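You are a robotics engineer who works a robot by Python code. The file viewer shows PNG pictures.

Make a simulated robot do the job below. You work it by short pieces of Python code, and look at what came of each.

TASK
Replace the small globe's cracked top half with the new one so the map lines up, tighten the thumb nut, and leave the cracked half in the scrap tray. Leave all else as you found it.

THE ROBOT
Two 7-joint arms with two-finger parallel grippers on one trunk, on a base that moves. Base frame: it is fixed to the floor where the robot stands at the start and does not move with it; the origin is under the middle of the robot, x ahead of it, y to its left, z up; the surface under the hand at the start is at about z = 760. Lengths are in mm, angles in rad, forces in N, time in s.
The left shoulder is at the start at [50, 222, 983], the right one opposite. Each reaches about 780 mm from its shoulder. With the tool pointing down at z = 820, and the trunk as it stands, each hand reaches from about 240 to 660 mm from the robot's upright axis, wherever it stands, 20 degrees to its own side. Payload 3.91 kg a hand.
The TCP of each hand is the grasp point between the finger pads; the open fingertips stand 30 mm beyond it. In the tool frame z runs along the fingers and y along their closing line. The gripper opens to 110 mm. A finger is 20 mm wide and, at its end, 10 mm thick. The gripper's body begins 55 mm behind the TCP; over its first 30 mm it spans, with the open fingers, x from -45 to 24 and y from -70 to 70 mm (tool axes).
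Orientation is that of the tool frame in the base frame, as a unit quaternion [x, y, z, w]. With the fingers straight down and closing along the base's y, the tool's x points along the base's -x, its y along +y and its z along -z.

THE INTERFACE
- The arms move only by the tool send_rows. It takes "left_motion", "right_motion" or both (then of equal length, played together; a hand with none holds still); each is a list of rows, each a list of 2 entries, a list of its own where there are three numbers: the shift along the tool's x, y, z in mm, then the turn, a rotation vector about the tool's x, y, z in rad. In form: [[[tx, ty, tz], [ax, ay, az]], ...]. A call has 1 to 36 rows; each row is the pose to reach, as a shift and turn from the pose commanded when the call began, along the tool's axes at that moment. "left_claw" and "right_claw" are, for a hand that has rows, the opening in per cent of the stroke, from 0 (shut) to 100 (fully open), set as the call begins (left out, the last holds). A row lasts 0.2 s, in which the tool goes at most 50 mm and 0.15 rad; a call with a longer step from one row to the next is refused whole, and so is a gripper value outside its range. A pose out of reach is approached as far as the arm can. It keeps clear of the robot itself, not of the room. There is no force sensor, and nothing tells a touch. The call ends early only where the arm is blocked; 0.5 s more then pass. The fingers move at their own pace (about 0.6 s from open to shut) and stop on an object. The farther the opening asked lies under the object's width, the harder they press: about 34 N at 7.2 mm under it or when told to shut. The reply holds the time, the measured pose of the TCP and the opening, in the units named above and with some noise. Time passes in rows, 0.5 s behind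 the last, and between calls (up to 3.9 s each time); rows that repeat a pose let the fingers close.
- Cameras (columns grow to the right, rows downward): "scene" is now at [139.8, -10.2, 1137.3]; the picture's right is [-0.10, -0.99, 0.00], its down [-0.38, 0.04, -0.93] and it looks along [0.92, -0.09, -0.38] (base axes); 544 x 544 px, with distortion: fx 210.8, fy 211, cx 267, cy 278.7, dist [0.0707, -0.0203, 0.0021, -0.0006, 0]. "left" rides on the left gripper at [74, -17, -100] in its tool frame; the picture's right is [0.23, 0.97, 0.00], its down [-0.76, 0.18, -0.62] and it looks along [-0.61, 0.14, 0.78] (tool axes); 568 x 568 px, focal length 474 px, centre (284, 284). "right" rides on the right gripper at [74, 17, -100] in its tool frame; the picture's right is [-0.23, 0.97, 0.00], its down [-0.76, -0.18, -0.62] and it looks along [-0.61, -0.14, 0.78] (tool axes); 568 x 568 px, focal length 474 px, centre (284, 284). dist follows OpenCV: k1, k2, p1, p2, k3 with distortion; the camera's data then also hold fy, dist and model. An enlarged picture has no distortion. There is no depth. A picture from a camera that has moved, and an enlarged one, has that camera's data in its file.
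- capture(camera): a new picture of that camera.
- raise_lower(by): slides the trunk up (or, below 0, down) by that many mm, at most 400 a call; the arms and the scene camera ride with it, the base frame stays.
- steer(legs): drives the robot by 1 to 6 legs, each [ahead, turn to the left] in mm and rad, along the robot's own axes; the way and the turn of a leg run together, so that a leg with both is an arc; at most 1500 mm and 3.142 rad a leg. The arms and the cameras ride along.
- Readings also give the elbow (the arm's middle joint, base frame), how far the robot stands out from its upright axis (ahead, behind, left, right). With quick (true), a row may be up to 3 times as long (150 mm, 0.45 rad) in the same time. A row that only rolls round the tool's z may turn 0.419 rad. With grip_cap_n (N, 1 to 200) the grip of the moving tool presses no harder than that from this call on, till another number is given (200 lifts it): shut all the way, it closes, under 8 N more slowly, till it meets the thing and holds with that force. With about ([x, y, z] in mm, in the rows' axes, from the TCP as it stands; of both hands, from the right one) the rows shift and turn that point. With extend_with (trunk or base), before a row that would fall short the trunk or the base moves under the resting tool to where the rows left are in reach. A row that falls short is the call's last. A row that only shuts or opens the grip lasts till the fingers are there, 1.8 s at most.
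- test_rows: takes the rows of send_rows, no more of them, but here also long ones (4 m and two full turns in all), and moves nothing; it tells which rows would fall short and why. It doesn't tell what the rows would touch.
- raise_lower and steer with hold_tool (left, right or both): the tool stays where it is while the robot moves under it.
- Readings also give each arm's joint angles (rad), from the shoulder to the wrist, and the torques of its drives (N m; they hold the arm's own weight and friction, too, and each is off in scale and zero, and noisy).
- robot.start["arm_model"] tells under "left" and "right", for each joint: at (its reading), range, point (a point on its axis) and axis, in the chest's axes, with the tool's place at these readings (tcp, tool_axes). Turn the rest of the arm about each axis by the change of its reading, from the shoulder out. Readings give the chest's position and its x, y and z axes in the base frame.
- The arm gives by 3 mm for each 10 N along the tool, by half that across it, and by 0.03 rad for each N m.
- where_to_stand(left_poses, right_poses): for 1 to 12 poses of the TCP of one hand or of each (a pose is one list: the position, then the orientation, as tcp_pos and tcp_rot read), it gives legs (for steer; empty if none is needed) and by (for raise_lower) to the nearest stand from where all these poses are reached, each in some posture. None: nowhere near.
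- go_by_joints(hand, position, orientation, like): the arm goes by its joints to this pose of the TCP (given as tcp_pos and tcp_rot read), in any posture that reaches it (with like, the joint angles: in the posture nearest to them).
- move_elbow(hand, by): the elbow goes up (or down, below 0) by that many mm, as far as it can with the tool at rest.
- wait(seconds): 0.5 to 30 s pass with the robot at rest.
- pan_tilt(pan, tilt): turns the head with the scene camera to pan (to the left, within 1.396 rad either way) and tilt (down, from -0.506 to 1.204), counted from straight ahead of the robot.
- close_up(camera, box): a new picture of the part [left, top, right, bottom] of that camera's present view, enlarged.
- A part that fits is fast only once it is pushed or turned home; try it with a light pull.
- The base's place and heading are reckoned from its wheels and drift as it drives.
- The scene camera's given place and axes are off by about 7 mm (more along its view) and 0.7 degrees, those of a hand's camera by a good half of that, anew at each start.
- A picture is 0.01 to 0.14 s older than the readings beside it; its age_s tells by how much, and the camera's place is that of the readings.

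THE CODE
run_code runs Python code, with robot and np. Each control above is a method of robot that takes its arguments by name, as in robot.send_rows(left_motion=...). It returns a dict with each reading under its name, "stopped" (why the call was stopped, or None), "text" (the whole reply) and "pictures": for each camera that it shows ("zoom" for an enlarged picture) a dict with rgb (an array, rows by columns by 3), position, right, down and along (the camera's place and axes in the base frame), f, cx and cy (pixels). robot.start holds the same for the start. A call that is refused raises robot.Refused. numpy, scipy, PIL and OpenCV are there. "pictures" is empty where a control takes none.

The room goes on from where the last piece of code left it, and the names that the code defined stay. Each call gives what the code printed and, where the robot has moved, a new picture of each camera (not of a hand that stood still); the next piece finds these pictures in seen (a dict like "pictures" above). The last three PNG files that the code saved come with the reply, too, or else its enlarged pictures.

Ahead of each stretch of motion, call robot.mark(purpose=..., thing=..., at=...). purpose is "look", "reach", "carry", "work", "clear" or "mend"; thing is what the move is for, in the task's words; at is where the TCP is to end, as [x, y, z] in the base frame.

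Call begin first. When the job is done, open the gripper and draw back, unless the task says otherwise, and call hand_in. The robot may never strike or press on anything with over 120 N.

Request:
begin()

```text
The code runs in /workdir/runs/start0.
time_s: 0.0
left_tcp_pos: [357.6, 324.0, 1064.1]
left_tcp_rot: [0.0, 1.0, 0.0, 0.0]
left_finger_gap: 110.2
left_joint angles: [-0.178, 2.292, 0.599, 1.672, 2.33, -1.775, 0.475]
left_joint torques: [6.87, 6.4, 3.61, -4.26, 0.11, -0.09, 0.05]
left_elbow: [100.6, 438.3, 1180.7]
right_tcp_pos: [403.6, -12.3, 1138.7]
right_tcp_rot: [0.0, 1.0, 0.0, 0.0]
right_finger_gap: 110.2
right_joint angles: [2.363, 0.075, -1.607, 0.969, 2.251, -2.011, 1.037]
right_joint torques: [13.56, 1.76, 4.44, -0.56, 0.15, -0.06, -0.05]
right_elbow: [259.3, -225.8, 1195.8]
trunk travel left (down, up): [-225.0, 257.0]
robot x, y, heading: [-2.4, 2.2, 0.003]
stands out: [450.0, 293.0, 512.0, 293.0]
chest position: [0.5, -0.4, 981.8]
chest axes: [[1.0, 0.0, 0.0], [0.0, 1.0, 0.0], [0.0, 0.0, 1.0]]
head pan, tilt: [-0.101, 0.389]
at 0 s; pictures: scene, right, left
```

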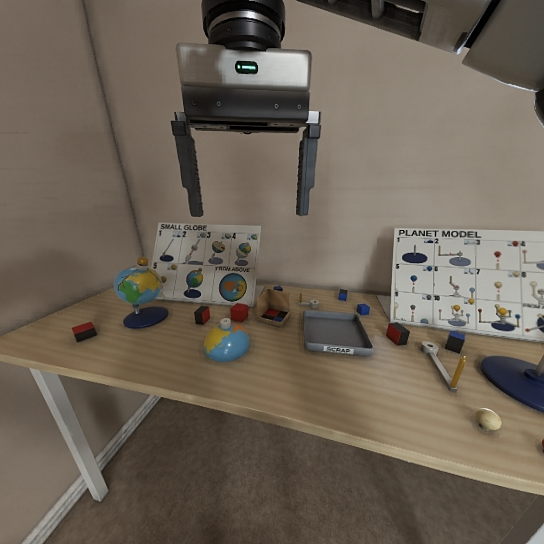

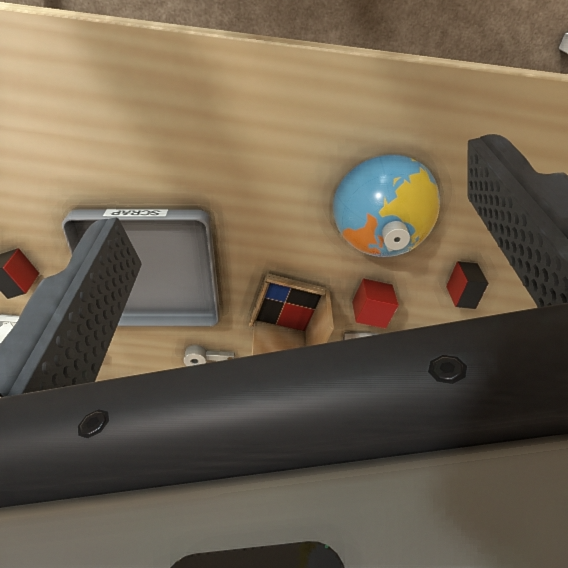

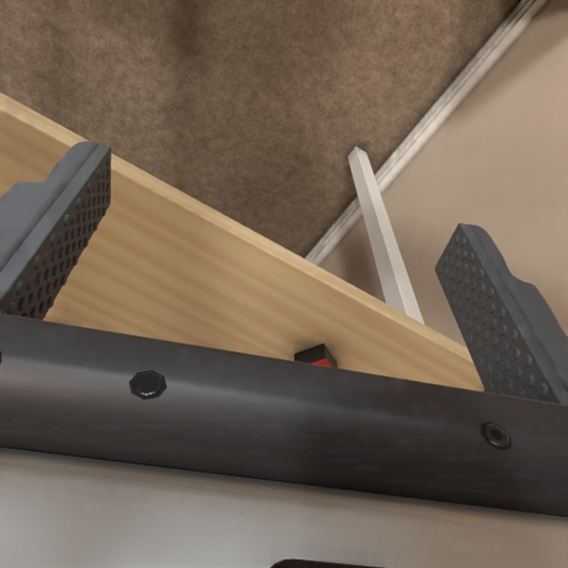

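```python
import json
from PIL import Image
def save(p,name):
    Image.fromarray(p['rgb']).save(name)
print(robot.start.keys())
for k,p in robot.start['pictures'].items():
    print(k,{a:b for a,b in p.items() if a!='rgb'})
print(robot.start['arm_model'])
r=robot.close_up(camera='scene',box=[150,210,270,330]); save(r['pictures']['zoom'],'a.png')
print({a:b for a,b in r['pictures']['zoom'].items() if a!='rgb'}, r['pictures']['zoom']['rgb'].shape)
r=robot.close_up(camera='scene',box=[100,245,190,335]); save(r['pictures']['zoom'],'b.png')
r=robot.close_up(camera='scene',box=[185,285,275,375]); save(r['pictures']['zoom'],'c.png')
```

```text
dict_keys(['stopped', 'text', 'time_s', 'left_tcp_pos', 'left_tcp_rot', 'left_finger_gap', 'left_joint angles', 'left_joint torques', 'left_elbow', 'right_tcp_pos', 'right_tcp_rot', 'right_finger_gap', 'right_joint angles', 'right_joint torques', 'right_elbow', 'trunk travel left (down, up)', 'robot x, y, heading', 'stands out', 'chest position', 'chest axes', 'head pan, tilt', 'pictures', 'arm_model'])
scene {'position': array([ 139.8,  -10.2, 1137.3]), 'right': array([-0.1014, -0.9948,  0.    ]), 'down': array([-0.3779,  0.0385, -0.9251]), 'along': array([ 0.9203, -0.0938, -0.3798]), 'f': 210.8, 'cx': 267.0, 'cy': 278.7, 'fy': 211.0, 'dist': array([ 0.0707, -0.0203,  0.0021, -0.0006,  0.    ]), 'model': 'radial', 'age_s': 0.043}
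right {'position': array([ 330.7,    4.3, 1238.8]), 'right': array([ 0.2277,  0.9738, -0.0015]), 'down': array([ 0.7619, -0.1772,  0.623 ]), 'along': array([ 0.6063, -0.1431, -0.7823]), 'f': 474.5, 'cx': 284.0, 'cy': 284.0, 'age_s': 0.048}
left {'position': array([ 284.2,  307.8, 1164.1]), 'right': array([-0.229 ,  0.9734,  0.0014]), 'down': array([0.7612, 0.1781, 0.6236]), 'along': array([ 0.6068,  0.1439, -0.7818]), 'f': 474.5, 'cx': 284.0, 'cy': 284.0, 'age_s': 0.048}
{'left': {'at': [-0.17802, 2.29232, 0.599, 1.67168, 2.32967, -1.77517, 0.47456], 'range': [[-1.15192, 2.96706], [-0.40143, 2.56563], [-2.56563, 2.56563], [0.03491, 2.51327], [-2.86234, 2.86234], [-2.00713, 2.00713], [-3.00197, 3.00197]], 'point': [[50.0, 157.8, 0.0], [50.0, 222.2, 0.0], [60.4, 289.3, 58.0], [102.6, 438.2, 198.9], [187.0, 411.3, 231.1], [357.7, 323.9, 271.0], [357.7, 324.0, 216.0]], 'axis': [[0.0, -1.0, 0.0], [0.9842, 0.0, -0.1771], [-0.117, -0.7508, -0.6501], [0.4451, 0.5455, -0.7101], [-0.8715, 0.4461, -0.2036], [-0.4555, -0.8902, -0.0005], [-0.0008, -0.0002, 1.0]], 'slides': [False, False, False, False, False, False, False], 'tcp': [357.8, 324.0, 81.0], 'tool_axes': [[-1.0, -0.0015, -0.0008], [-0.0015, 1.0, 0.0002], [0.0008, 0.0002, -1.0]]}, 'right': {'at': [2.36405, 0.0754, -1.60762, 0.96901, 2.25182, -2.0101, 1.03603], 'range': [[-1.15192, 2.96706], [-0.40143, 2.56563], [-2.56563, 2.56563], [0.03491, 2.51327], [-2.86234, 2.86234], [-2.00713, 2.00713], [-3.00197, 3.00197]], 'point': [[50.0, -157.8, 0.0], [50.0, -222.2, 0.0], [112.5, -229.0, 63.4], [259.8, -224.7, 212.0], [312.9, -165.5, 262.6], [403.2, -13.0, 345.9], [403.2, -13.0, 290.9]], 'axis': [[0.0, -1.0, 0.0], [0.7126, 0.0, -0.7015], [0.6996, -0.0753, 0.7106], [-0.7102, 0.0366, 0.703], [0.4612, 0.7788, 0.4253], [0.8604, -0.5096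, 0.0001], [0.0001, -0.0001, -1.0]], 'slides': [False, False, False, False, False, False, False], 'tcp': [403.2, -13.0, 155.9], 'tool_axes': [[-1.0, -0.0001, -0.0001], [-0.0001, 1.0, -0.0001], [0.0001, -0.0001, -1.0]]}}
{'position': array([ 139.8,  -10.2, 1137.3]), 'right': array([-0.1014, -0.9948,  0.    ]), 'down': array([-0.3779,  0.0385, -0.9251]), 'along': array([ 0.9203, -0.0938, -0.3798]), 'f': 961.8, 'cx': 526.9, 'cy': 311.5, 'age_s': 0.043} (544, 544, 3)
at 0 s; pictures: a.png, b.png, c.png
```

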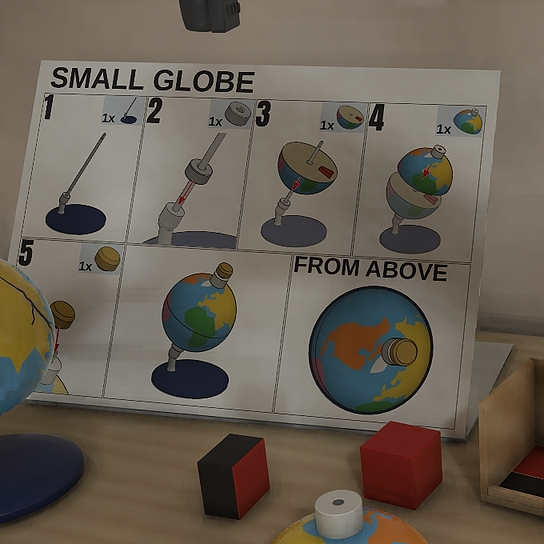

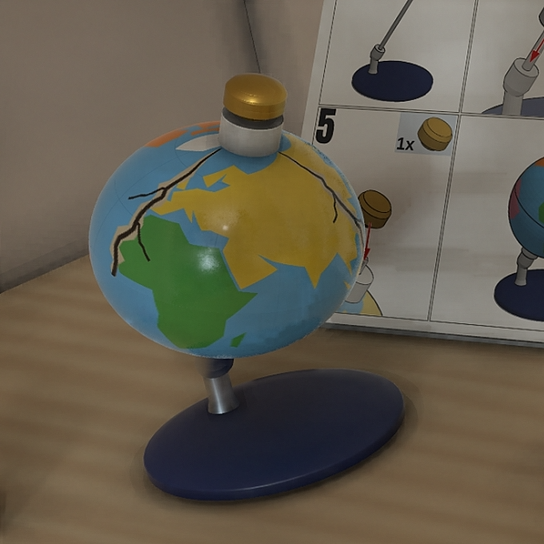

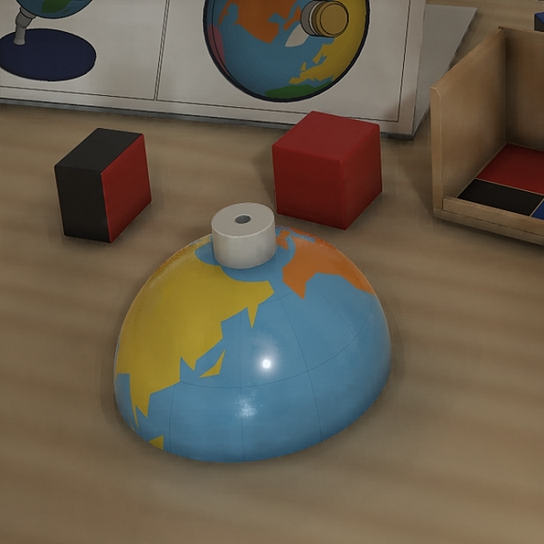

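```python
def zoom(cam,box,name,scale=1):
    r=robot.close_up(camera=cam,box=box); p=r['pictures']['zoom']
    im=Image.fromarray(p['rgb'])
    if scale!=1: im=im.resize((int(im.width*scale),int(im.height*scale)),Image.LANCZOS)
    im.save(name); return p
z=zoom('scene',[203,228,238,268],'a.png',1.6)
z=zoom('scene',[228,228,266,268],'b.png',1.6)
z=zoom('scene',[213,262,258,307],'c.png',1.6)
```

```text
at 0 s; pictures: a.png, b.png, c.png
```

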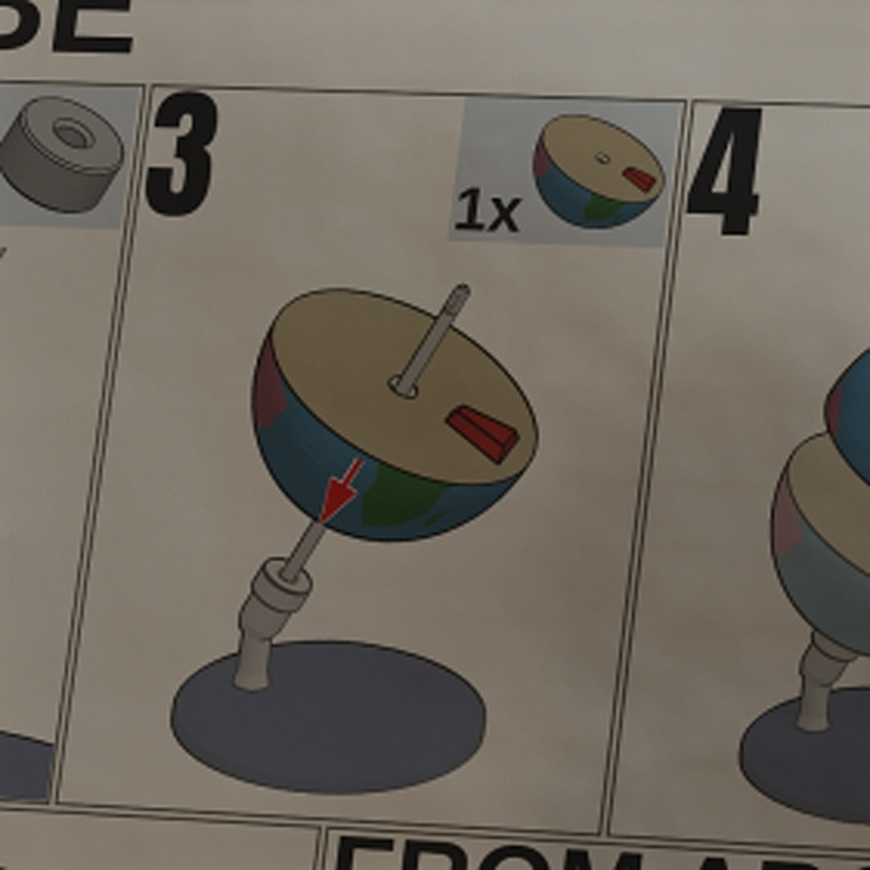

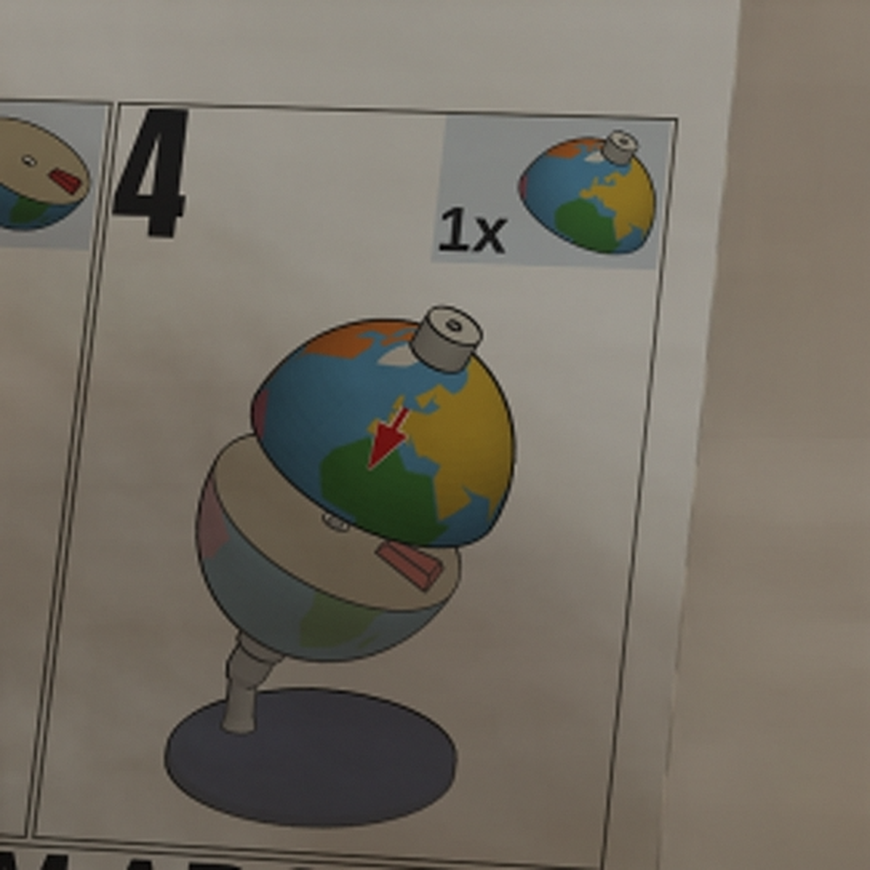

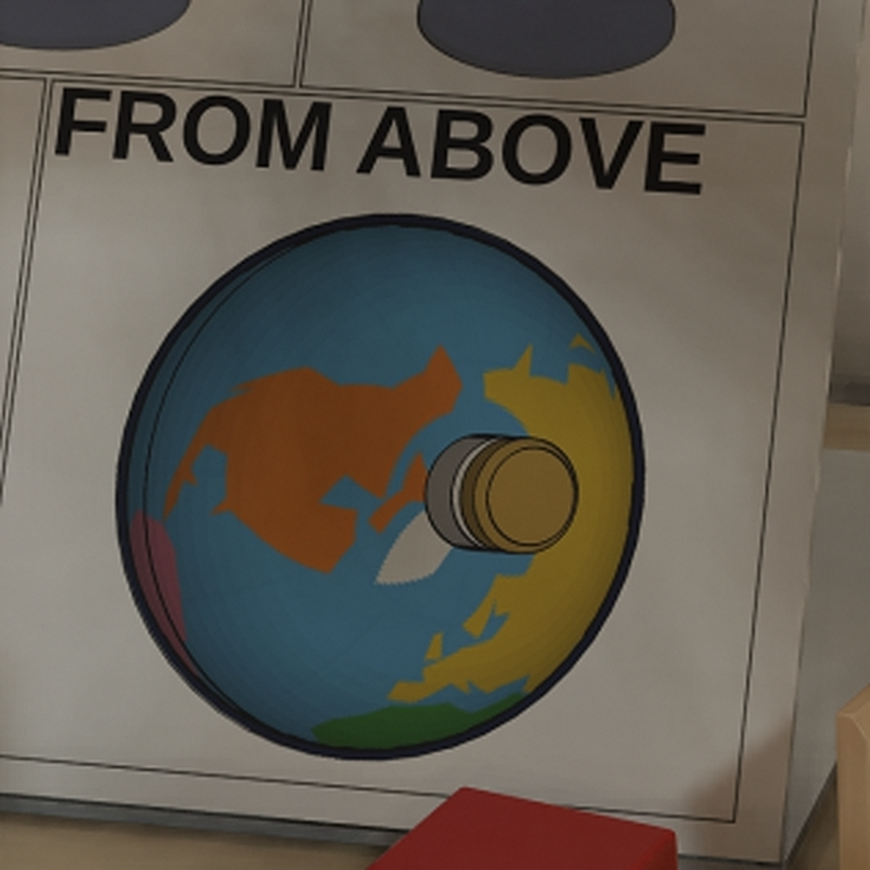

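```python
z1=zoom('scene',[120,250,165,295],'a.png',1.6)
z=zoom('scene',[150,226,212,304],'b.png',1.6)
z3=zoom('right',[325,145,450,270],'c.png',1.6)
```

```text
at 0 s; pictures: a.png, b.png, c.png
```

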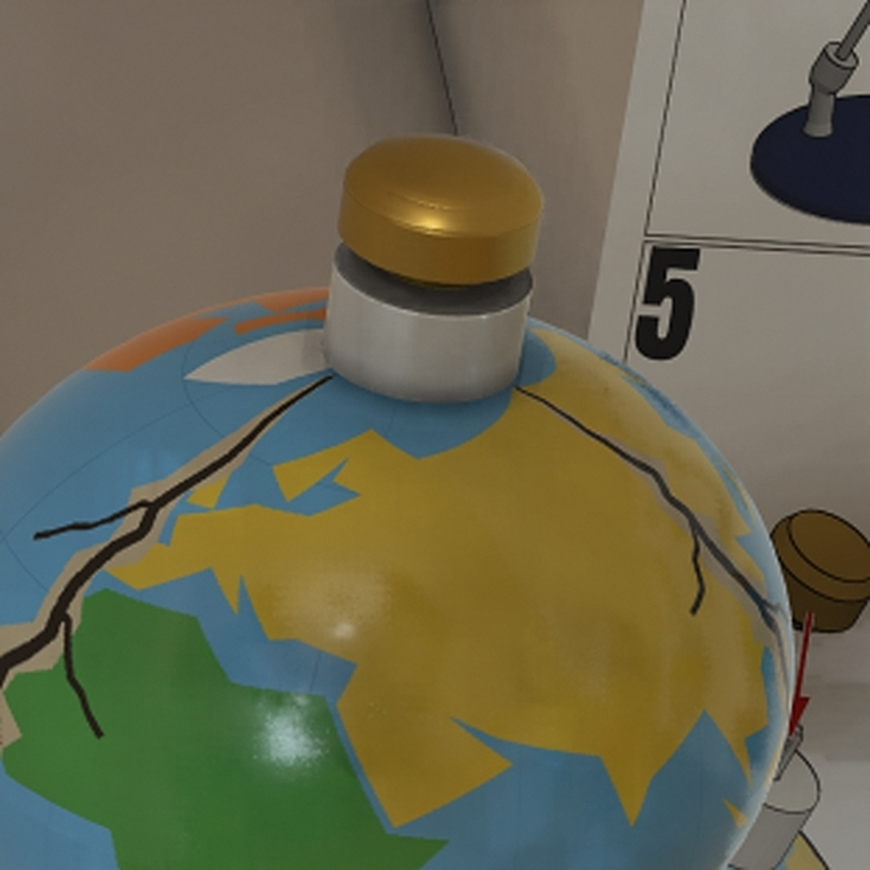

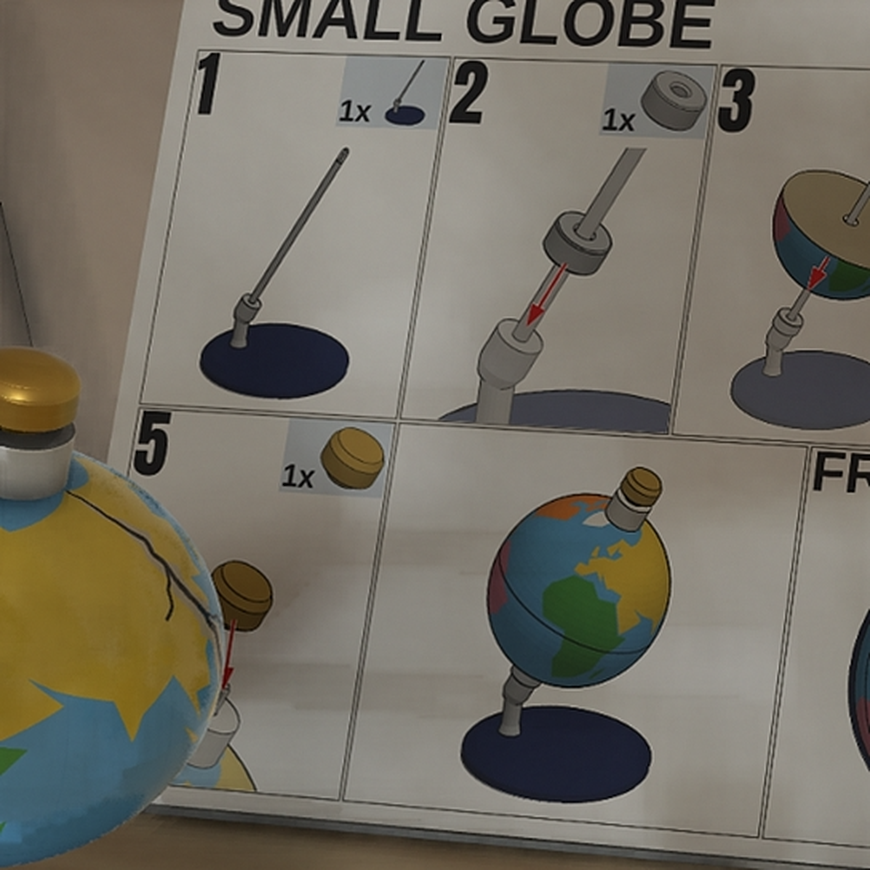

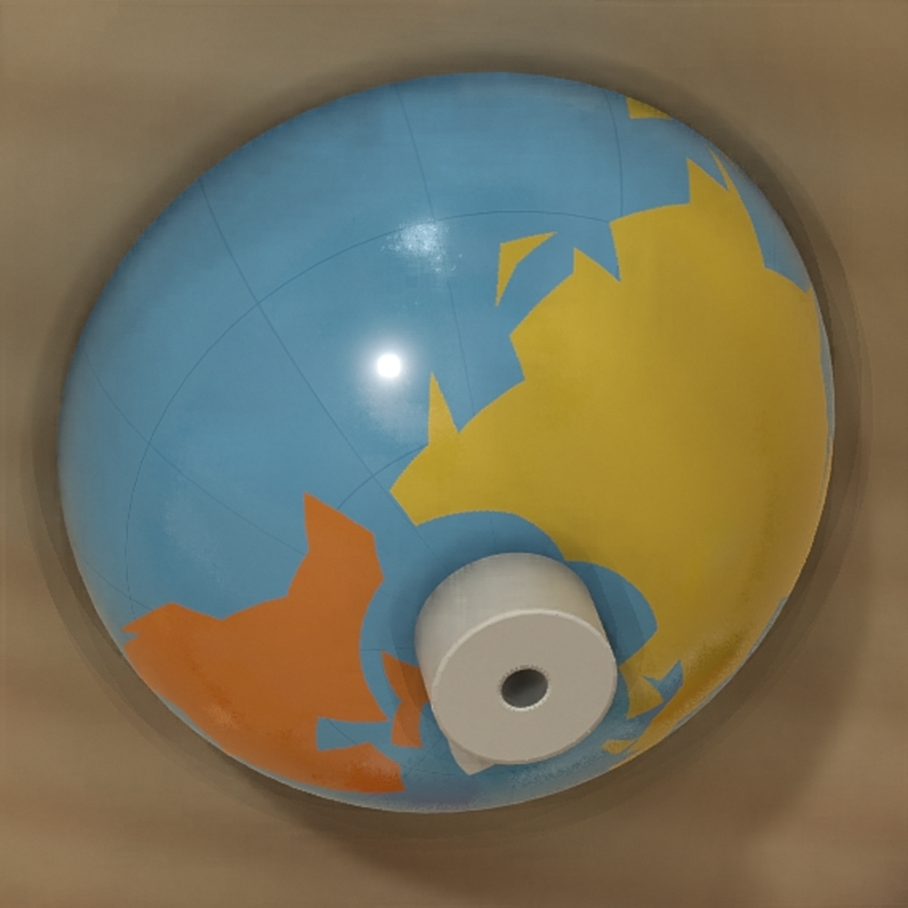

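```python
import cv2
from scipy.spatial.transform import Rotation as Rot
from scipy.optimize import least_squares
np.set_printoptions(precision=2,suppress=True,linewidth=150)
def ray(p,u,v,s=1):
    if s!=1: u=(u+0.5)/s-0.5; v=(v+0.5)/s-0.5
    if 'dist' in p:
        K=np.array([[p['f'],0,p['cx']],[0,p['fy'],p['cy']],[0,0,1]])
        x,y=cv2.undistortPointsIter(np.array([[[u,v]]],float),K,np.array(p['dist']),None,None,(3,50,1e-9))[0,0]
    else:
        x=(u-p['cx'])/p['f']; y=(v-p['cy'])/p['f']
    d=x*np.array(p['right'])+y*np.array(p['down'])+np.array(p['along'])
    return np.array(p['position'],float), d/np.linalg.norm(d)
def proj(p,P,s=1):
    P=np.atleast_2d(P)-p['position']
    c=np.stack([P@p['right'],P@p['down'],P@p['along']],1)
    if 'dist' in p:
        K=np.array([[p['f'],0,p['cx']],[0,p['fy'],p['cy']],[0,0,1]])
        uv=cv2.projectPoints(c,np.zeros(3),np.zeros(3),K,np.array(p['dist']))[0][:,0]
    else:
        uv=c[:,:2]/c[:,2:]*p['f']+[p['cx'],p['cy']]
    return (uv+0.5)*s-0.5
def onz(r,z):
    o,d=r; return o+d*(z-o[2])/d[2]
def tri(*rs):
    A=np.zeros((3,3));b=np.zeros(3)
    for o,d in rs:
        M=np.eye(3)-np.outer(d,d);A+=M;b+=M@o
    P=np.linalg.solve(A,b)
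    return P,[float(np.linalg.norm(np.cross(P-o,d))) for o,d in rs]
zc=zoom('scene',[185,285,275,375],'c.png',1)
zb=zoom('scene',[100,245,190,335],'b.png',1)
print(tri(ray(zc,242.5,219),ray(z3,524,687,1.6)))
S=robot.start['pictures']['scene'];Rr=robot.start['pictures']['right']
# tray corners etc
zt=zoom('scene',[290,290,385,385],'a.png',1.6)
zt2=zoom('right',[55,180,235,360],'b.png',1.6)
for uv in [(145,455),(404,412),(230,501),(310,371)]: print(onz(ray(zb,*uv),763))
```

```text
(array([620.98,  53.36, 824.41]), [2.891192509988238, 2.8911925099882194])
[751.76 371.82 763.  ]
[781.94 251.85 763.  ]
[704.98 310.04 763.  ]
[834.27 320.67 763.  ]
at 0 s; pictures: c.png, a.png, b.png
```

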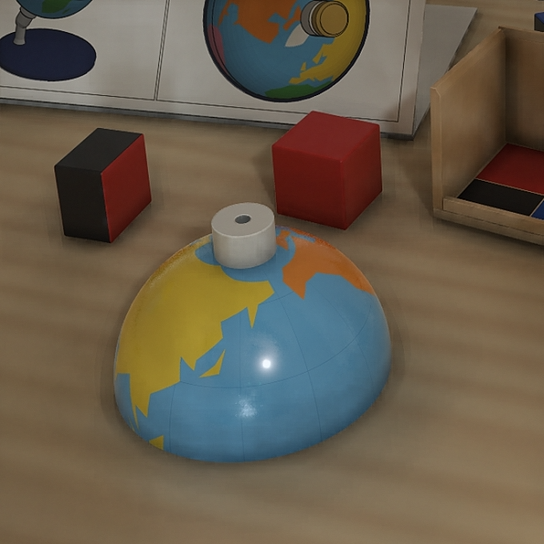

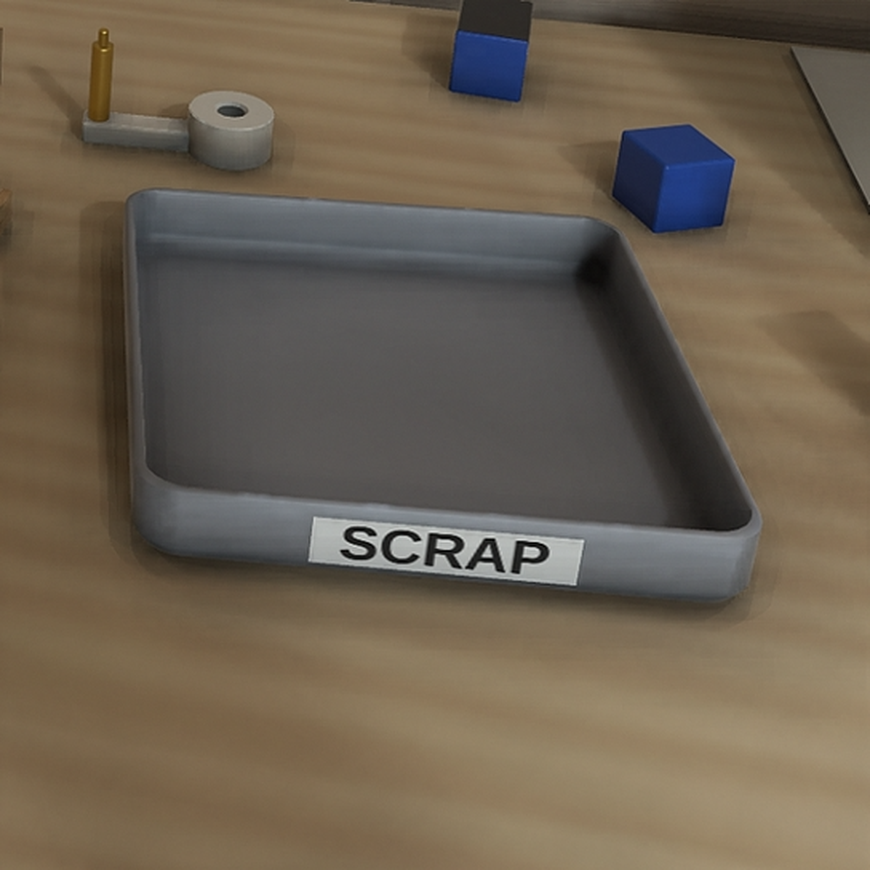

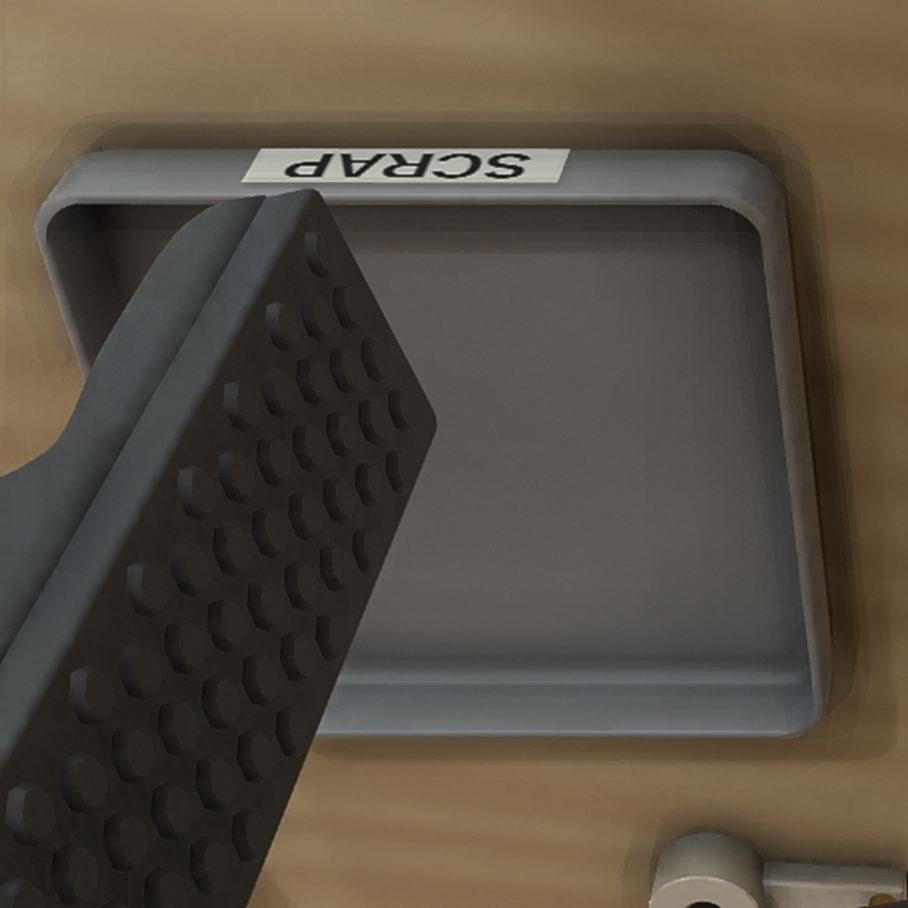

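```python
print('label',tri(ray(zt,313,518,1.6),ray(zt2,558,183,1.6)),tri(ray(zt,584,540,1.6),ray(zt2,242,182,1.6)))
print('label b',tri(ray(zt,308,562,1.6),ray(zt2,570,150,1.6)),tri(ray(zt,578,586,1.6),ray(zt2,261,149,1.6)))
for uv in [(140,480),(757,520),(130,192),(615,222)]: print('tray',onz(ray(zt,*uv,1.6),782))
for uv in [(770,210),(42,210),(820,735)]: print('tray R',onz(ray(zt2,*uv,1.6),782))
# table edge
for uv in [(0,354),(100,377),(300,424),(540,481)]: print('edge',onz(ray(S,*uv),760))
for uv in [(0,3),(300,38),(567,72)]: print('edge R',onz(ray(Rr,*uv),760))
L=robot.start['pictures']['left']
for uv in [(0,95),(300,258),(470,350)]: print('edge L',onz(ray(L,*uv),760))
def cone(p,pts,s=1):
    D=np.array([ray(p,*uv,s)[1] for uv in pts])
    a=np.linalg.lstsq(D,np.ones(len(D)),rcond=None)[0]
    c=1/np.linalg.norm(a); a*=c
    return a,np.arccos(c),np.arccos(D@a)-np.arccos(c)
a,ang,res=cone(zb,[(89,237),(97,195),(125,160),(170,131),(205,121),(320,155),(352,195),(363,245),(345,300),(300,337),(230,358),(160,343),(110,297)])
print(a,ang,res*700)
o=np.array(zb['position'])
for d in (700,720,740,760): print(o+a*d,d*np.sin(ang))
# new half rim
pts=[(58,470),(75,360),(150,228),(300,113),(480,72),(650,100),(790,230),(833,400)]
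P=np.array([onz(ray(z3,*uv,1.6),760) for uv in pts]);print(P)
```

```text
label (array([ 572.17, -198.77,  761.51]), [4.906303337317712, 4.9063033373176825]) (array([ 555.46, -270.11,  761.36]), [5.513162937258644, 5.5131629372586755])
label b (array([ 572.55, -199.18,  745.55]), [4.820160519558637, 4.820160519558755]) (array([ 556.28, -271.33,  744.35]), [5.6329405689618, 5.632940568961854])
tray [ 569.61 -151.47  782.  ]
tray [ 536.74 -311.91  782.  ]
tray [ 720.16 -188.78  782.  ]
tray [ 684.26 -347.28  782.  ]
tray R [ 578.79 -142.05  782.  ]
tray R [ 542.32 -298.63  782.  ]
tray R [ 733.11 -181.12  782.  ]
edge [642.15 595.16 760.  ]
edge [535.5  312.78 760.  ]
edge [386.96 -93.26 760.  ]
edge [ 281.13 -407.54  760.  ]
edge R [ 338.53 -254.18  760.  ]
edge R [425.55  -3.67 760.  ]
edge R [511.88 237.43 760.  ]
edge L [456.91 108.05 760.  ]
edge L [560.25 390.49 760.  ]
edge L [646.64 627.95 760.  ]
[ 0.83  0.43 -0.35] 0.07825916456198395 [-0.14  0.72  0.02  0.34  0.73 -1.03 -0.73  0.12  1.02 -0.12  0.56 -0.09 -1.45]
[724.01 288.99 894.02] 54.72551421371526
[740.7  297.54 887.07] 56.28910033410712
[757.39 306.09 880.12] 57.85268645449898
[774.08 314.64 873.17] 59.41627257489085
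[[608.34  -3.81 760.  ]
 [589.88   1.93 760.  ]
 [570.64  16.47 760.  ]
 [557.5   40.66 760.  ]
 [557.14  66.98 760.  ]
 [567.13  90.83 760.  ]
 [592.79 110.05 760.  ]
 [623.44 115.5  760.  ]]
at 0 s; pictures: none, as the robot has not moved
```

```python
def raysph(r,C,R):
    o,d=r; b=d@(C-o); disc=b*b-((C-o)@(C-o)-R*R)
    if disc<0: return None
    return o+d*(b-np.sqrt(disc))
C=o+a*755
print(C,755*np.sin(ang))
for R in (70,72,74):
    P=raysph(ray(z1,432,272,1.6),C,R); ax=(P-C)/R; print(R,ax,np.degrees(np.arccos(ax[2])),np.degrees(np.arctan2(ax[1],ax[0])))
print('foot',onz(ray(zb,223,408),768))
pts=[(145,450),(160,420),(200,395),(310,371),(370,375),(404,405),(380,440),(300,480),(220,493),(160,478)]
P=np.array([onz(ray(zb,*uv),766) for uv in pts])
def fitc(P):
    A=np.c_[2*P[:,:2],np.ones(len(P))];s=np.linalg.lstsq(A,(P[:,:2]**2).sum(1),rcond=None)[0]
    return s[:2],np.sqrt(s[2]+s[:2]@s[:2])
print(fitc(P))
for uv in [(160,398),(100,470),(35,544),(100,500)]: print('floor',onz(ray(S,*uv),0))
for uv in [(0,333),(112,288),(260,280),(380,295)]: print('tab',onz(ray(S,*uv),760))
for uv in [(85,335),(202,320),(239,318),(272,320)]: print('blocks',onz(ray(S,*uv),765))
for uv in [(150,300),(255,307)]: print('card',onz(ray(S,*uv),760))
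```

```text
[769.91 312.5  874.91] 59.02537604479288
70 [-0.05 -0.35  0.93] 20.996983506639506 -98.71816933538217
72 [-0.1  -0.37  0.92] 22.520384269600356 -105.74097979044183
74 [-0.15 -0.38  0.91] 24.059400223527728 -111.09010139274521
foot [787.63 347.66 768.  ]
(array([769.8, 313.8]), np.float64(62.21034234640686))
floor [1122.51  523.3     0.  ]
floor [796.55 652.78   0.  ]
floor [585.04 749.99   0.  ]
floor [691.62 592.86   0.  ]
tab [736.46 680.45 760.  ]
tab [1020.71  545.76  760.  ]
tab [1041.55  -69.45  760.  ]
tab [ 843.63 -526.36  760.  ]
blocks [689.59 436.95 765.  ]
blocks [724.83 134.55 765.  ]
blocks [723.13  20.09 765.  ]
blocks [700.89 -83.2  765.  ]
card [891.89 351.08 760.  ]
card [795.76 -34.29 760.  ]
at 0 s; pictures: none, as the robot has not moved
```

```python
AM=robot.start['arm_model']
def fk(hand,q,pts=False):
    m=AM[hand]; R=np.eye(3); t=np.zeros(3); J=[];
    for i in range(7):
        w=np.array(m['axis'][i],float); w/=np.linalg.norm(w); p=np.array(m['point'][i],float)
        J.append((R@p+t,R@w))
        Ri=Rot.from_rotvec(w*(q[i]-m['at'][i])).as_matrix()
        t=t+R@(p-Ri@p); R=R@Ri
    P=R@np.array(m['tcp'])+t; T=R@np.array(m['tool_axes']).T
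    return (P,T,J) if pts else (P,T)
def ik(hand,P,T,q0,wq=0.3,wc=0.0):
    rg=np.array(AM[hand]['range']); mid=rg.mean(1); half=(rg[:,1]-rg[:,0])/2
    q0=np.clip(q0,rg[:,0]+1e-3,rg[:,1]-1e-3)
    def f(q):
        p,t=fk(hand,q)
        return np.r_[(p-P),200*Rot.from_matrix(t@T.T).as_rotvec(),wq*(q-q0),wc*((q-mid)/half)**3]
    def jac(q):
        p,t,J=fk(hand,q,True)
        A=np.array([np.r_[np.cross(w,p-o),200*w] for o,w in J]).T
        return np.vstack([A,wq*np.eye(7),np.diag(wc*3*((q-mid)/half)**2/half)])
    s=least_squares(f,q0,jac,bounds=(rg[:,0],rg[:,1]),max_nfev=60)
    return s.x,np.linalg.norm(s.fun[:6]),np.minimum(s.x-rg[:,0],rg[:,1]-s.x)
def Rz(a): return Rot.from_rotvec([0,0,a]).as_matrix()
def frame(z,xh):
    z=np.array(z,float);z/=np.linalg.norm(z);x=np.array(xh,float);x=x-z*(x@z);x/=np.linalg.norm(x)
    return np.stack([x,np.cross(z,x),z],1)
def sph(tilt,az): 
    tilt,az=np.radians([tilt,az]);return np.array([np.sin(tilt)*np.cos(az),np.sin(tilt)*np.sin(az),np.cos(tilt)])
ax=sph(23.5,-113); C=np.array([770,313,875.])
th=np.radians(-19.5); n=np.array([np.cos(th),np.sin(th),0]); t_=np.array([-np.sin(th),np.cos(th),0])
def tochest(P,T,st):
    R=Rz(st[2]); return R.T@(P-np.array([st[0],st[1],st[3]])),R.T@T
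qL0=np.array(robot.start['left_joint angles']);qR0=np.array(robot.start['right_joint angles'])
NH=np.array([618,55,760.]);TR=np.array([635,-243,762.])
def poses(pressdir=-60):
    d=Rz(np.radians(pressdir))@(-n)*1.0
    d=Rz(np.radians(-pressdir))@(-n)
    pz=-(d*np.sin(np.pi/4)+np.array([0,0,1])*np.cos(np.pi/4))
    return {'Lnut':('left',C+ax*108,frame(-ax,-n)),'Lnut_up':('left',C+ax*150,frame(-ax,-n)),
     'Rhub':('right',C+ax*91,frame(-ax,-n)),'Rhub_up':('right',C+ax*190,frame(-ax,-n)),
     'Rnew':('right',NH+[0,0,91],frame([0,0,-1],-n)),'Rtray':('right',TR+[0,0,91],frame([0,0,-1],-n)),
     'Rpress':('right',np.array([770,313,775])+d*45-pz*30,frame(pz,[0,0,1]))}
for nn,tt,hd,zc_ in [(100,280,-19.5,982),(100,280,-19.5,1080),(100,280,0,1080),(150,280,-10,1080),(150,250,0,1080)]:
    xy=nn*n+tt*t_; st=(xy[0],xy[1],np.radians(hd),zc_); print(np.array(st))
    for k,(h,P,T) in poses().items():
        p,tm=tochest(P,T,st)
        q0=np.array([1.0,0.6,0.0,1.3,0,0.5,0])
        best=None
        for q0 in [qL0 if h=='left' else qR0, np.array([1.0,0.6,0.0,1.3,0,0.5,0])]:
            q,e,m=ik(h,p,tm,q0,0.05,1.0)
            print('  ',k,q,round(e,1),m.min().round(2),fk(h,q,True)[2][3][0])
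```

```text
[187.73 230.56  -0.34 982.  ]
   Lnut [-1.15  2.57  1.47  1.39  1.56 -1.96  0.72] 21.4 0.0 [288.71 367.58 104.25]
   Lnut [ 2.17  0.42 -2.02  1.25  1.8  -1.83  0.66] 0.0 0.18 [284.69 327.92 150.78]
   Lnut_up [-1.12  2.57  1.55  1.4   1.57 -2.01  0.72] 37.3 0.0 [284.43 367.51 113.63]
   Lnut_up [ 2.23  0.34 -2.04  1.15  1.87 -1.88  0.61] 0.0 0.12 [281.42 305.15 168.99]
   Rhub [ 1.88 -0.4  -1.57  0.51  2.03 -1.3   0.95] 32.3 0.0 [303.71 -87.52  80.35]
   Rhub [ 1.88 -0.4  -1.57  0.51  2.03 -1.3   0.95] 32.3 0.0 [303.71 -87.52  80.35]
   Rhub_up [ 2.05 -0.4  -1.57  0.35  2.17 -1.49  0.87] 29.6 0.0 [285.85 -87.52 123.3 ]
   Rhub_up [ 2.05 -0.4  -1.57  0.35  2.17 -1.49  0.87] 29.6 0.0 [285.85 -87.52 123.3 ]
   Rnew [ 1.81  0.26 -1.71  1.46  1.81 -1.52  1.17] 0.0 0.48 [ 334.72 -279.69   67.8 ]
   Rnew [ 1.8   0.26 -1.69  1.46  1.8  -1.54  1.18] 0.0 0.47 [ 335.45 -280.15   64.23]
   Rtray [ 1.74  0.61 -1.69  0.96  1.69 -1.63  0.34] 0.0 0.37 [ 302.68 -375.47   40.33]
   Rtray [ 1.67  0.61 -1.54  0.96  1.59 -1.69  0.35] 0.0 0.32 [ 304.23 -375.97   26.25]
   Rpress [ 2.09 -0.4  -2.47  1.28  2.73 -0.09  3.  ] 0.0 0.0 [292.63 -95.95 119.  ]
   Rpress [ 1.46 -0.08 -1.61  1.28 -1.99  0.78  0.46] 0.0 0.32 [ 343.24 -178.97  -33.28]
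[ 187.73  230.56   -0.34 1080.  ]
   Lnut [-1.15  2.57  1.18  1.5   1.63 -1.68  0.82] 17.0 0.0 [290.33 368.76  98.72]
   Lnut [ 1.97  0.49 -1.98  1.4   1.66 -1.72  0.8 ] 0.0 0.29 [302.21 347.02  99.  ]
   Lnut_up [-1.15  2.57  1.31  1.49  1.62 -1.79  0.82] 24.3 0.0 [289.74 368.07 101.16]
   Lnut_up [ 2.06  0.43 -2.    1.35  1.74 -1.76  0.78] 0.0 0.25 [299.42 330.12 123.02]
   Rhub [ 1.68 -0.4  -1.57  0.56  1.87 -1.21  0.95] 22.7 0.0 [314.69 -87.52  27.65]
   Rhub [ 1.68 -0.4  -1.57  0.56  1.87 -1.21  0.95] 22.7 0.0 [314.69 -87.52  27.66]
   Rhub_up [ 1.87 -0.4  -1.57  0.43  2.04 -1.41  0.87] 9.3 0.0 [304.29 -87.52  78.52]
   Rhub_up [ 1.87 -0.4  -1.57  0.43  2.04 -1.41  0.87] 9.3 0.0 [304.29 -87.52  78.52]
   Rnew [ 1.57  0.26 -1.7   1.47  1.59 -1.44  1.2 ] 0.0 0.57 [ 342.44 -280.88   -1.54]
   Rnew [ 1.48  0.27 -1.58  1.47  1.49 -1.53  1.2 ] 0.1 0.48 [ 340.98 -282.57  -25.55]
   Rtray [ 1.5   0.62 -1.58  0.97  1.55 -1.5   0.36] 0.0 0.5 [ 303.48 -378.46  -17.15]
   Rtray [ 1.4   0.61 -1.35  0.97  1.38 -1.59  0.35] 0.0 0.42 [ 302.2  -376.48  -39.49]
   Rpress [ 1.78 -0.4  -2.53  1.14  2.56 -0.01  3.  ] 8.1 0.0 [317.13 -95.41  39.22]
   Rpress [ 1.23 -0.11 -1.63  1.15 -2.16  0.67  0.41] 0.0 0.29 [ 326.09 -169.64  -99.9 ]
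[ 187.73  230.56    0.   1080.  ]
   Lnut [-1.15  2.57  1.28  1.72  1.56 -1.29  0.72] 129.6 0.0 [289.91 368.22 100.53]
   Lnut [ 1.8  -0.06 -1.77  0.85  1.52 -1.75  0.51] 0.0 0.25 [338.94 184.05  63.61]
   Lnut_up [-1.15  2.57  1.38  1.72  1.57 -1.36  0.72] 135.9 0.0 [289.36 367.82 102.39]
   Lnut_up [ 1.89 -0.13 -1.81  0.77  1.62 -1.79  0.47] 0.0 0.22 [329.46 164.98  87.28]
   Rhub [ 1.6   0.1  -1.42  1.02  1.62 -1.32  1.25] 0.0 0.51 [ 347.84 -233.47   11.53]
   Rhub [ 1.51  0.08 -1.23  1.02  1.44 -1.42  1.25] 0.0 0.48 [ 347.95 -227.39  -12.83]
   Rhub_up [ 1.79  0.21 -1.43  1.09  1.78 -1.43  1.26] 0.0 0.57 [ 337.57 -264.52   66.93]
   Rhub_up [ 1.6   0.15 -1.06  1.09  1.45 -1.64  1.27] 0.0 0.37 [ 346.57 -248.18   18.42]
   Rnew [ 1.57  0.78 -1.7   1.85  1.53 -1.45  1.41] 0.0 0.56 [ 275.98 -416.86   -3.14]
   Rnew [ 1.39  0.78 -1.47  1.85  1.44 -1.58  1.4 ] 0.1 0.43 [ 272.41 -417.25  -38.15]
   Rtray [ 1.41  1.25 -1.48  1.41  1.53 -1.5   0.5 ] 0.0 0.51 [ 160.48 -498.77  -16.41]
   Rtray [ 1.11  1.22 -1.07  1.41  1.41 -1.61  0.49] 0.0 0.4 [ 159.6  -496.1   -43.93]
   Rpress [ 1.84  0.05 -2.57  1.53  2.86  0.24  2.63] 25.4 0.0 [ 341.59 -225.31   62.74]
   Rpress [ 1.17  0.36 -1.53  1.56 -2.44  0.81  0.73] 0.0 0.42 [ 312.83 -308.92 -111.21]
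[ 234.86  213.87   -0.17 1080.  ]
   Lnut [-1.15  2.57  1.27  1.7   1.62 -1.61  0.87] 46.7 0.0 [289.95 368.25 100.39]
   Lnut [ 2.    0.34 -1.96  1.46  1.71 -1.68  0.84] 0.0 0.32 [314.22 304.91 111.07]
   Lnut_up [-1.15  2.57  1.39  1.7   1.63 -1.7   0.87] 54.6 0.0 [289.28 367.78 102.63]
   Lnut_up [ 2.08  0.29 -1.97  1.41  1.8  -1.72  0.82] 0.0 0.28 [307.58 288.72 134.98]
   Rhub [ 1.63 -0.12 -1.46  1.    1.65 -1.29  1.29] 0.0 0.28 [ 342.66 -167.62   18.45]
   Rhub [ 1.54 -0.13 -1.3   1.    1.49 -1.38  1.29] 0.0 0.27 [ 342.35 -163.23   -4.41]
   Rhub_up [ 1.81 -0.   -1.43  1.09  1.81 -1.4   1.3 ] 0.0 0.4 [ 338.11 -201.21   74.29]
   Rhub_up [ 1.7  -0.03 -1.23  1.09  1.61 -1.52  1.32] 0.0 0.37 [ 343.62 -193.72   44.06]
   Rnew [ 1.6   0.55 -1.74  1.87  1.55 -1.42  1.48] 0.0 0.59 [ 314.25 -360.46    4.69]
   Rnew [ 1.39  0.56 -1.49  1.87  1.42 -1.6   1.47] 0.0 0.41 [ 309.49 -362.29  -44.77]
   Rtray [ 1.48  1.1  -1.57  1.51  1.53 -1.49  0.58] 0.0 0.51 [ 202.74 -478.02  -13.84]
   Rtray [ 1.27  1.08 -1.27  1.51  1.43 -1.59  0.57] 0.0 0.41 [ 201.09 -476.15  -40.59]
   Rpress [ 1.9  -0.24 -2.57  1.52  2.86  0.24  2.77] 23.2 0.0 [ 326.75 -141.35   76.45]
   Rpress [ 1.19  0.14 -1.62  1.55 -2.48  0.83  0.79] 0.0 0.39 [ 325.64 -244.72 -111.73]
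[ 224.85  185.59    0.   1080.  ]
   Lnut [-1.15  2.57  1.29  1.74  1.57 -1.44  0.74] 87.4 0.0 [289.86 368.17 100.72]
   Lnut [ 1.93  0.16 -1.9   1.25  1.66 -1.67  0.67] 0.0 0.33 [330.23 250.44  98.3 ]
   Lnut_up [-1.15  2.57  1.4   1.74  1.59 -1.52  0.74] 94.1 0.0 [289.24 367.76 102.77]
   Lnut_up [ 2.01  0.11 -1.9   1.21  1.74 -1.72  0.64] 0.0 0.29 [322.19 235.41 121.36]
   Rhub [ 1.62  0.05 -1.45  1.12  1.6  -1.29  1.42] 0.0 0.45 [ 347.81 -217.36   15.93]
   Rhub [ 1.51  0.03 -1.27  1.12  1.42 -1.4   1.41] 0.0 0.43 [ 347.81 -211.3   -12.46]
   Rhub_up [ 1.81  0.16 -1.45  1.21  1.78 -1.4   1.43] 0.0 0.56 [ 337.81 -249.67   73.34]
   Rhub_up [ 1.74  0.14 -1.32  1.21  1.66 -1.47  1.44] 0.0 0.53 [ 342.34 -246.01   54.2 ]
   Rnew [ 1.59  0.69 -1.73  1.97  1.53 -1.43  1.62] 0.0 0.54 [ 291.27 -397.57    1.72]
   Rnew [ 1.4   0.7  -1.51  1.97  1.44 -1.58  1.6 ] 0.1 0.43 [ 287.03 -399.06  -38.82]
   Rtray [ 1.35  1.35 -1.43  1.7   1.51 -1.5   0.69] 0.0 0.51 [ 133.48 -508.1   -15.99]
   Rtray [ 1.2   1.34 -1.26  1.7   1.48 -1.54  0.69] 0.0 0.47 [ 132.79 -507.62  -25.44]
   Rpress [ 1.86 -0.06 -2.57  1.58  2.86  0.3   2.72] 36.6 0.0 [ 338.62 -192.64   69.25]
   Rpress [ 1.2   0.26 -1.62  1.62 -2.55  0.89  0.94] 0.0 0.31 [ 322.72 -279.54 -106.32]
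at 0 s; pictures: none, as the robot has not moved
```

```python
def quat(T): return [float(x) for x in Rot.from_matrix(T).as_quat()]
def pl(P,T): return [float(x) for x in P]+quat(T)
ps=poses()
r=robot.where_to_stand(left_poses=[pl(P,T) for k,(h,P,T) in ps.items() if h=='left'],right_poses=[pl(P,T) for k,(h,P,T) in ps.items() if h=='right'])
print(r['text'])
zw=zoom('scene',[0,344,200,544],'a.png',1.6)
zw2=zoom('scene',[130,0,360,230],'b.png',1.6)
for uv in [(305,258),(350,203),(440,93),(520,5)]:
    P=onz(ray(L,*uv),0); print(P,P@t_)
```

```text
legs: [[0.0, 0.541], [437.3, 0.0], [0.0, -0.803]]
by: 0.0
[1075.99  560.65    0.  ] 887.6638777795107
[867.53 634.06   0.  ] 887.2754312265955
[538.03 750.09   0.  ] 886.6614252676608
[330.17 838.56   0.  ] 900.67466891468
at 0 s; pictures: scene, a.png, b.png
```

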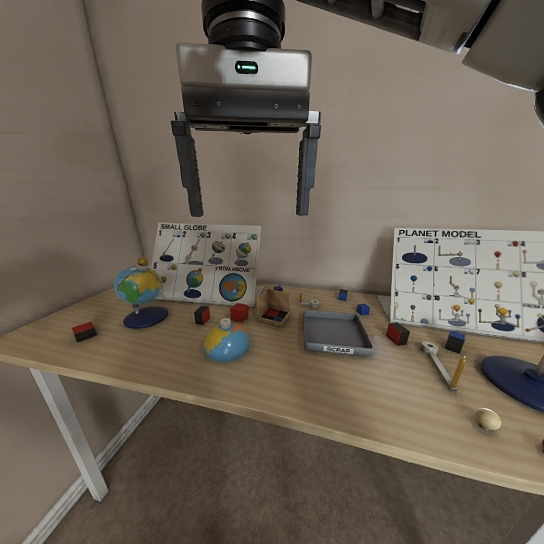

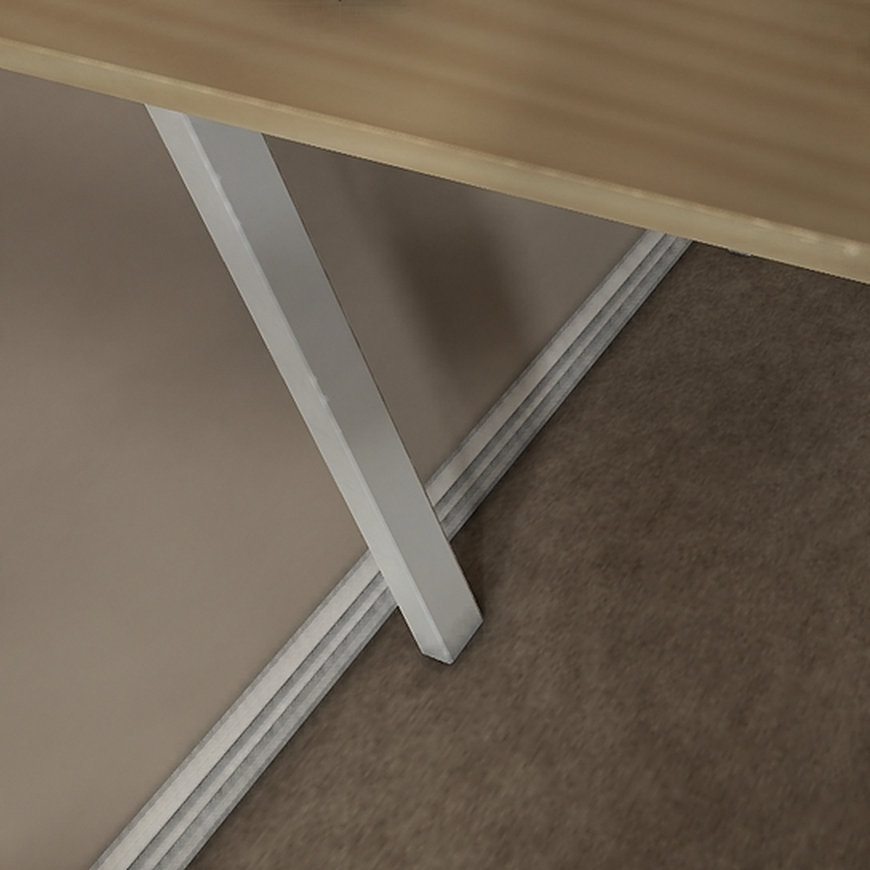

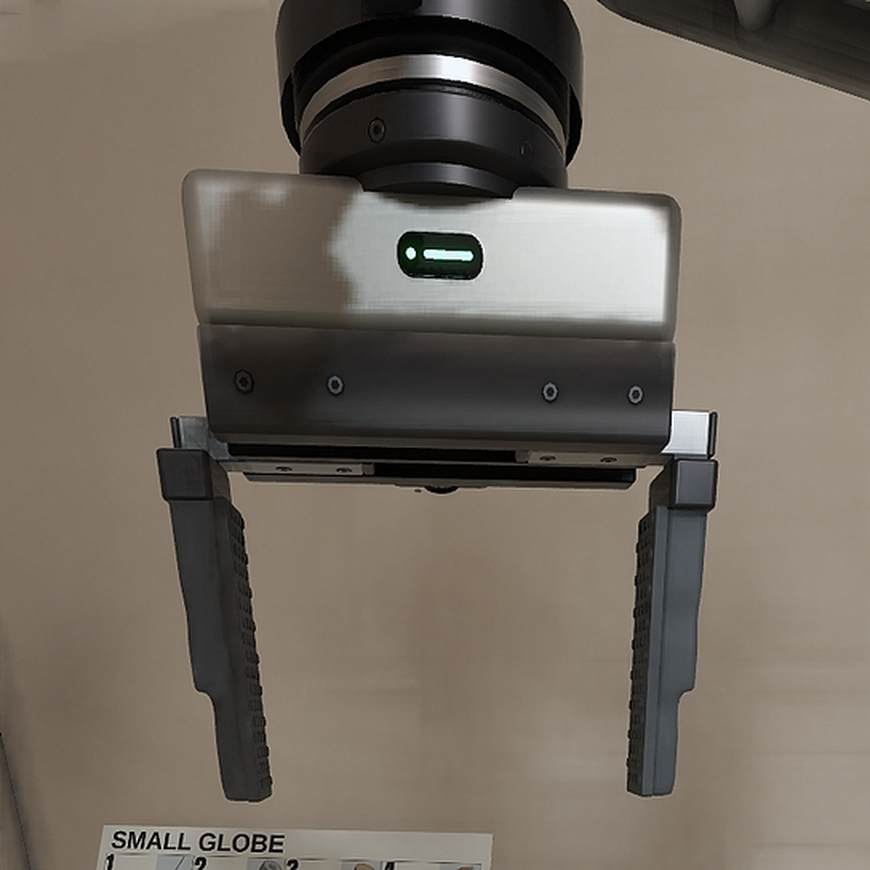

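```python
st=(235,195,0,1082)
p,tm=tochest(C+ax*108,frame(-ax,[1,0,0]),st)
q,e,m=ik('left',p,tm,np.array([1.93,0.16,-1.9,1.25,1.66,-1.67,-2.4]),0.05,1.0);print(q,e,m)
Tl=frame(-ax,[1,0,0])
q1,e,m=ik('left',np.array([440,200,30.]),Tl,q,0.05,1.0);print(q1,e,m)
for s in np.linspace(0,1,9):
    P,T,J=fk('left',qL0+(q1-qL0)*s,True);print(P,J[3][0],T[:,2])
```

```text
[ 1.94  0.15 -1.9   1.29  1.67 -1.67 -2.12] 0.004266664501856914 [1.03 0.55 0.66 1.22 1.19 0.33 0.88]
[ 2.36  0.55 -1.95  1.66  1.88 -1.83 -2.23] 0.004643667099802369 [0.6  0.95 0.62 0.85 0.98 0.18 0.77]
[357.75 323.93  80.91] [102.58 438.27 198.83] [ 0. -0. -1.]
[329.73 405.31  66.27] [ 48.4  480.2  149.73] [ 0.08 -0.15 -0.99]
[319.38 441.17  21.26] [ 31.23 507.95  83.54] [ 0.13 -0.32 -0.94]
[337.54 428.6  -26.37] [ 54.09 519.61  22.72] [ 0.1  -0.47 -0.88]
[372.64 377.85 -53.4 ] [107.52 514.66 -12.1 ] [ 0.02 -0.54 -0.84]
[405.06 308.86 -54.54] [172.63 494.    -8.66] [-0.07 -0.48 -0.87]
[424.27 244.89 -38.45] [227.34 459.73  33.45] [-0.09 -0.29 -0.95]
[433.79 205.36 -12.25] [253.12 414.73 103.29] [-0.    0.01 -1.  ]
[440. 200.  30.] [240.   362.17 182.49] [ 0.16  0.37 -0.92]
at 0 s; pictures: none, as the robot has not moved
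```

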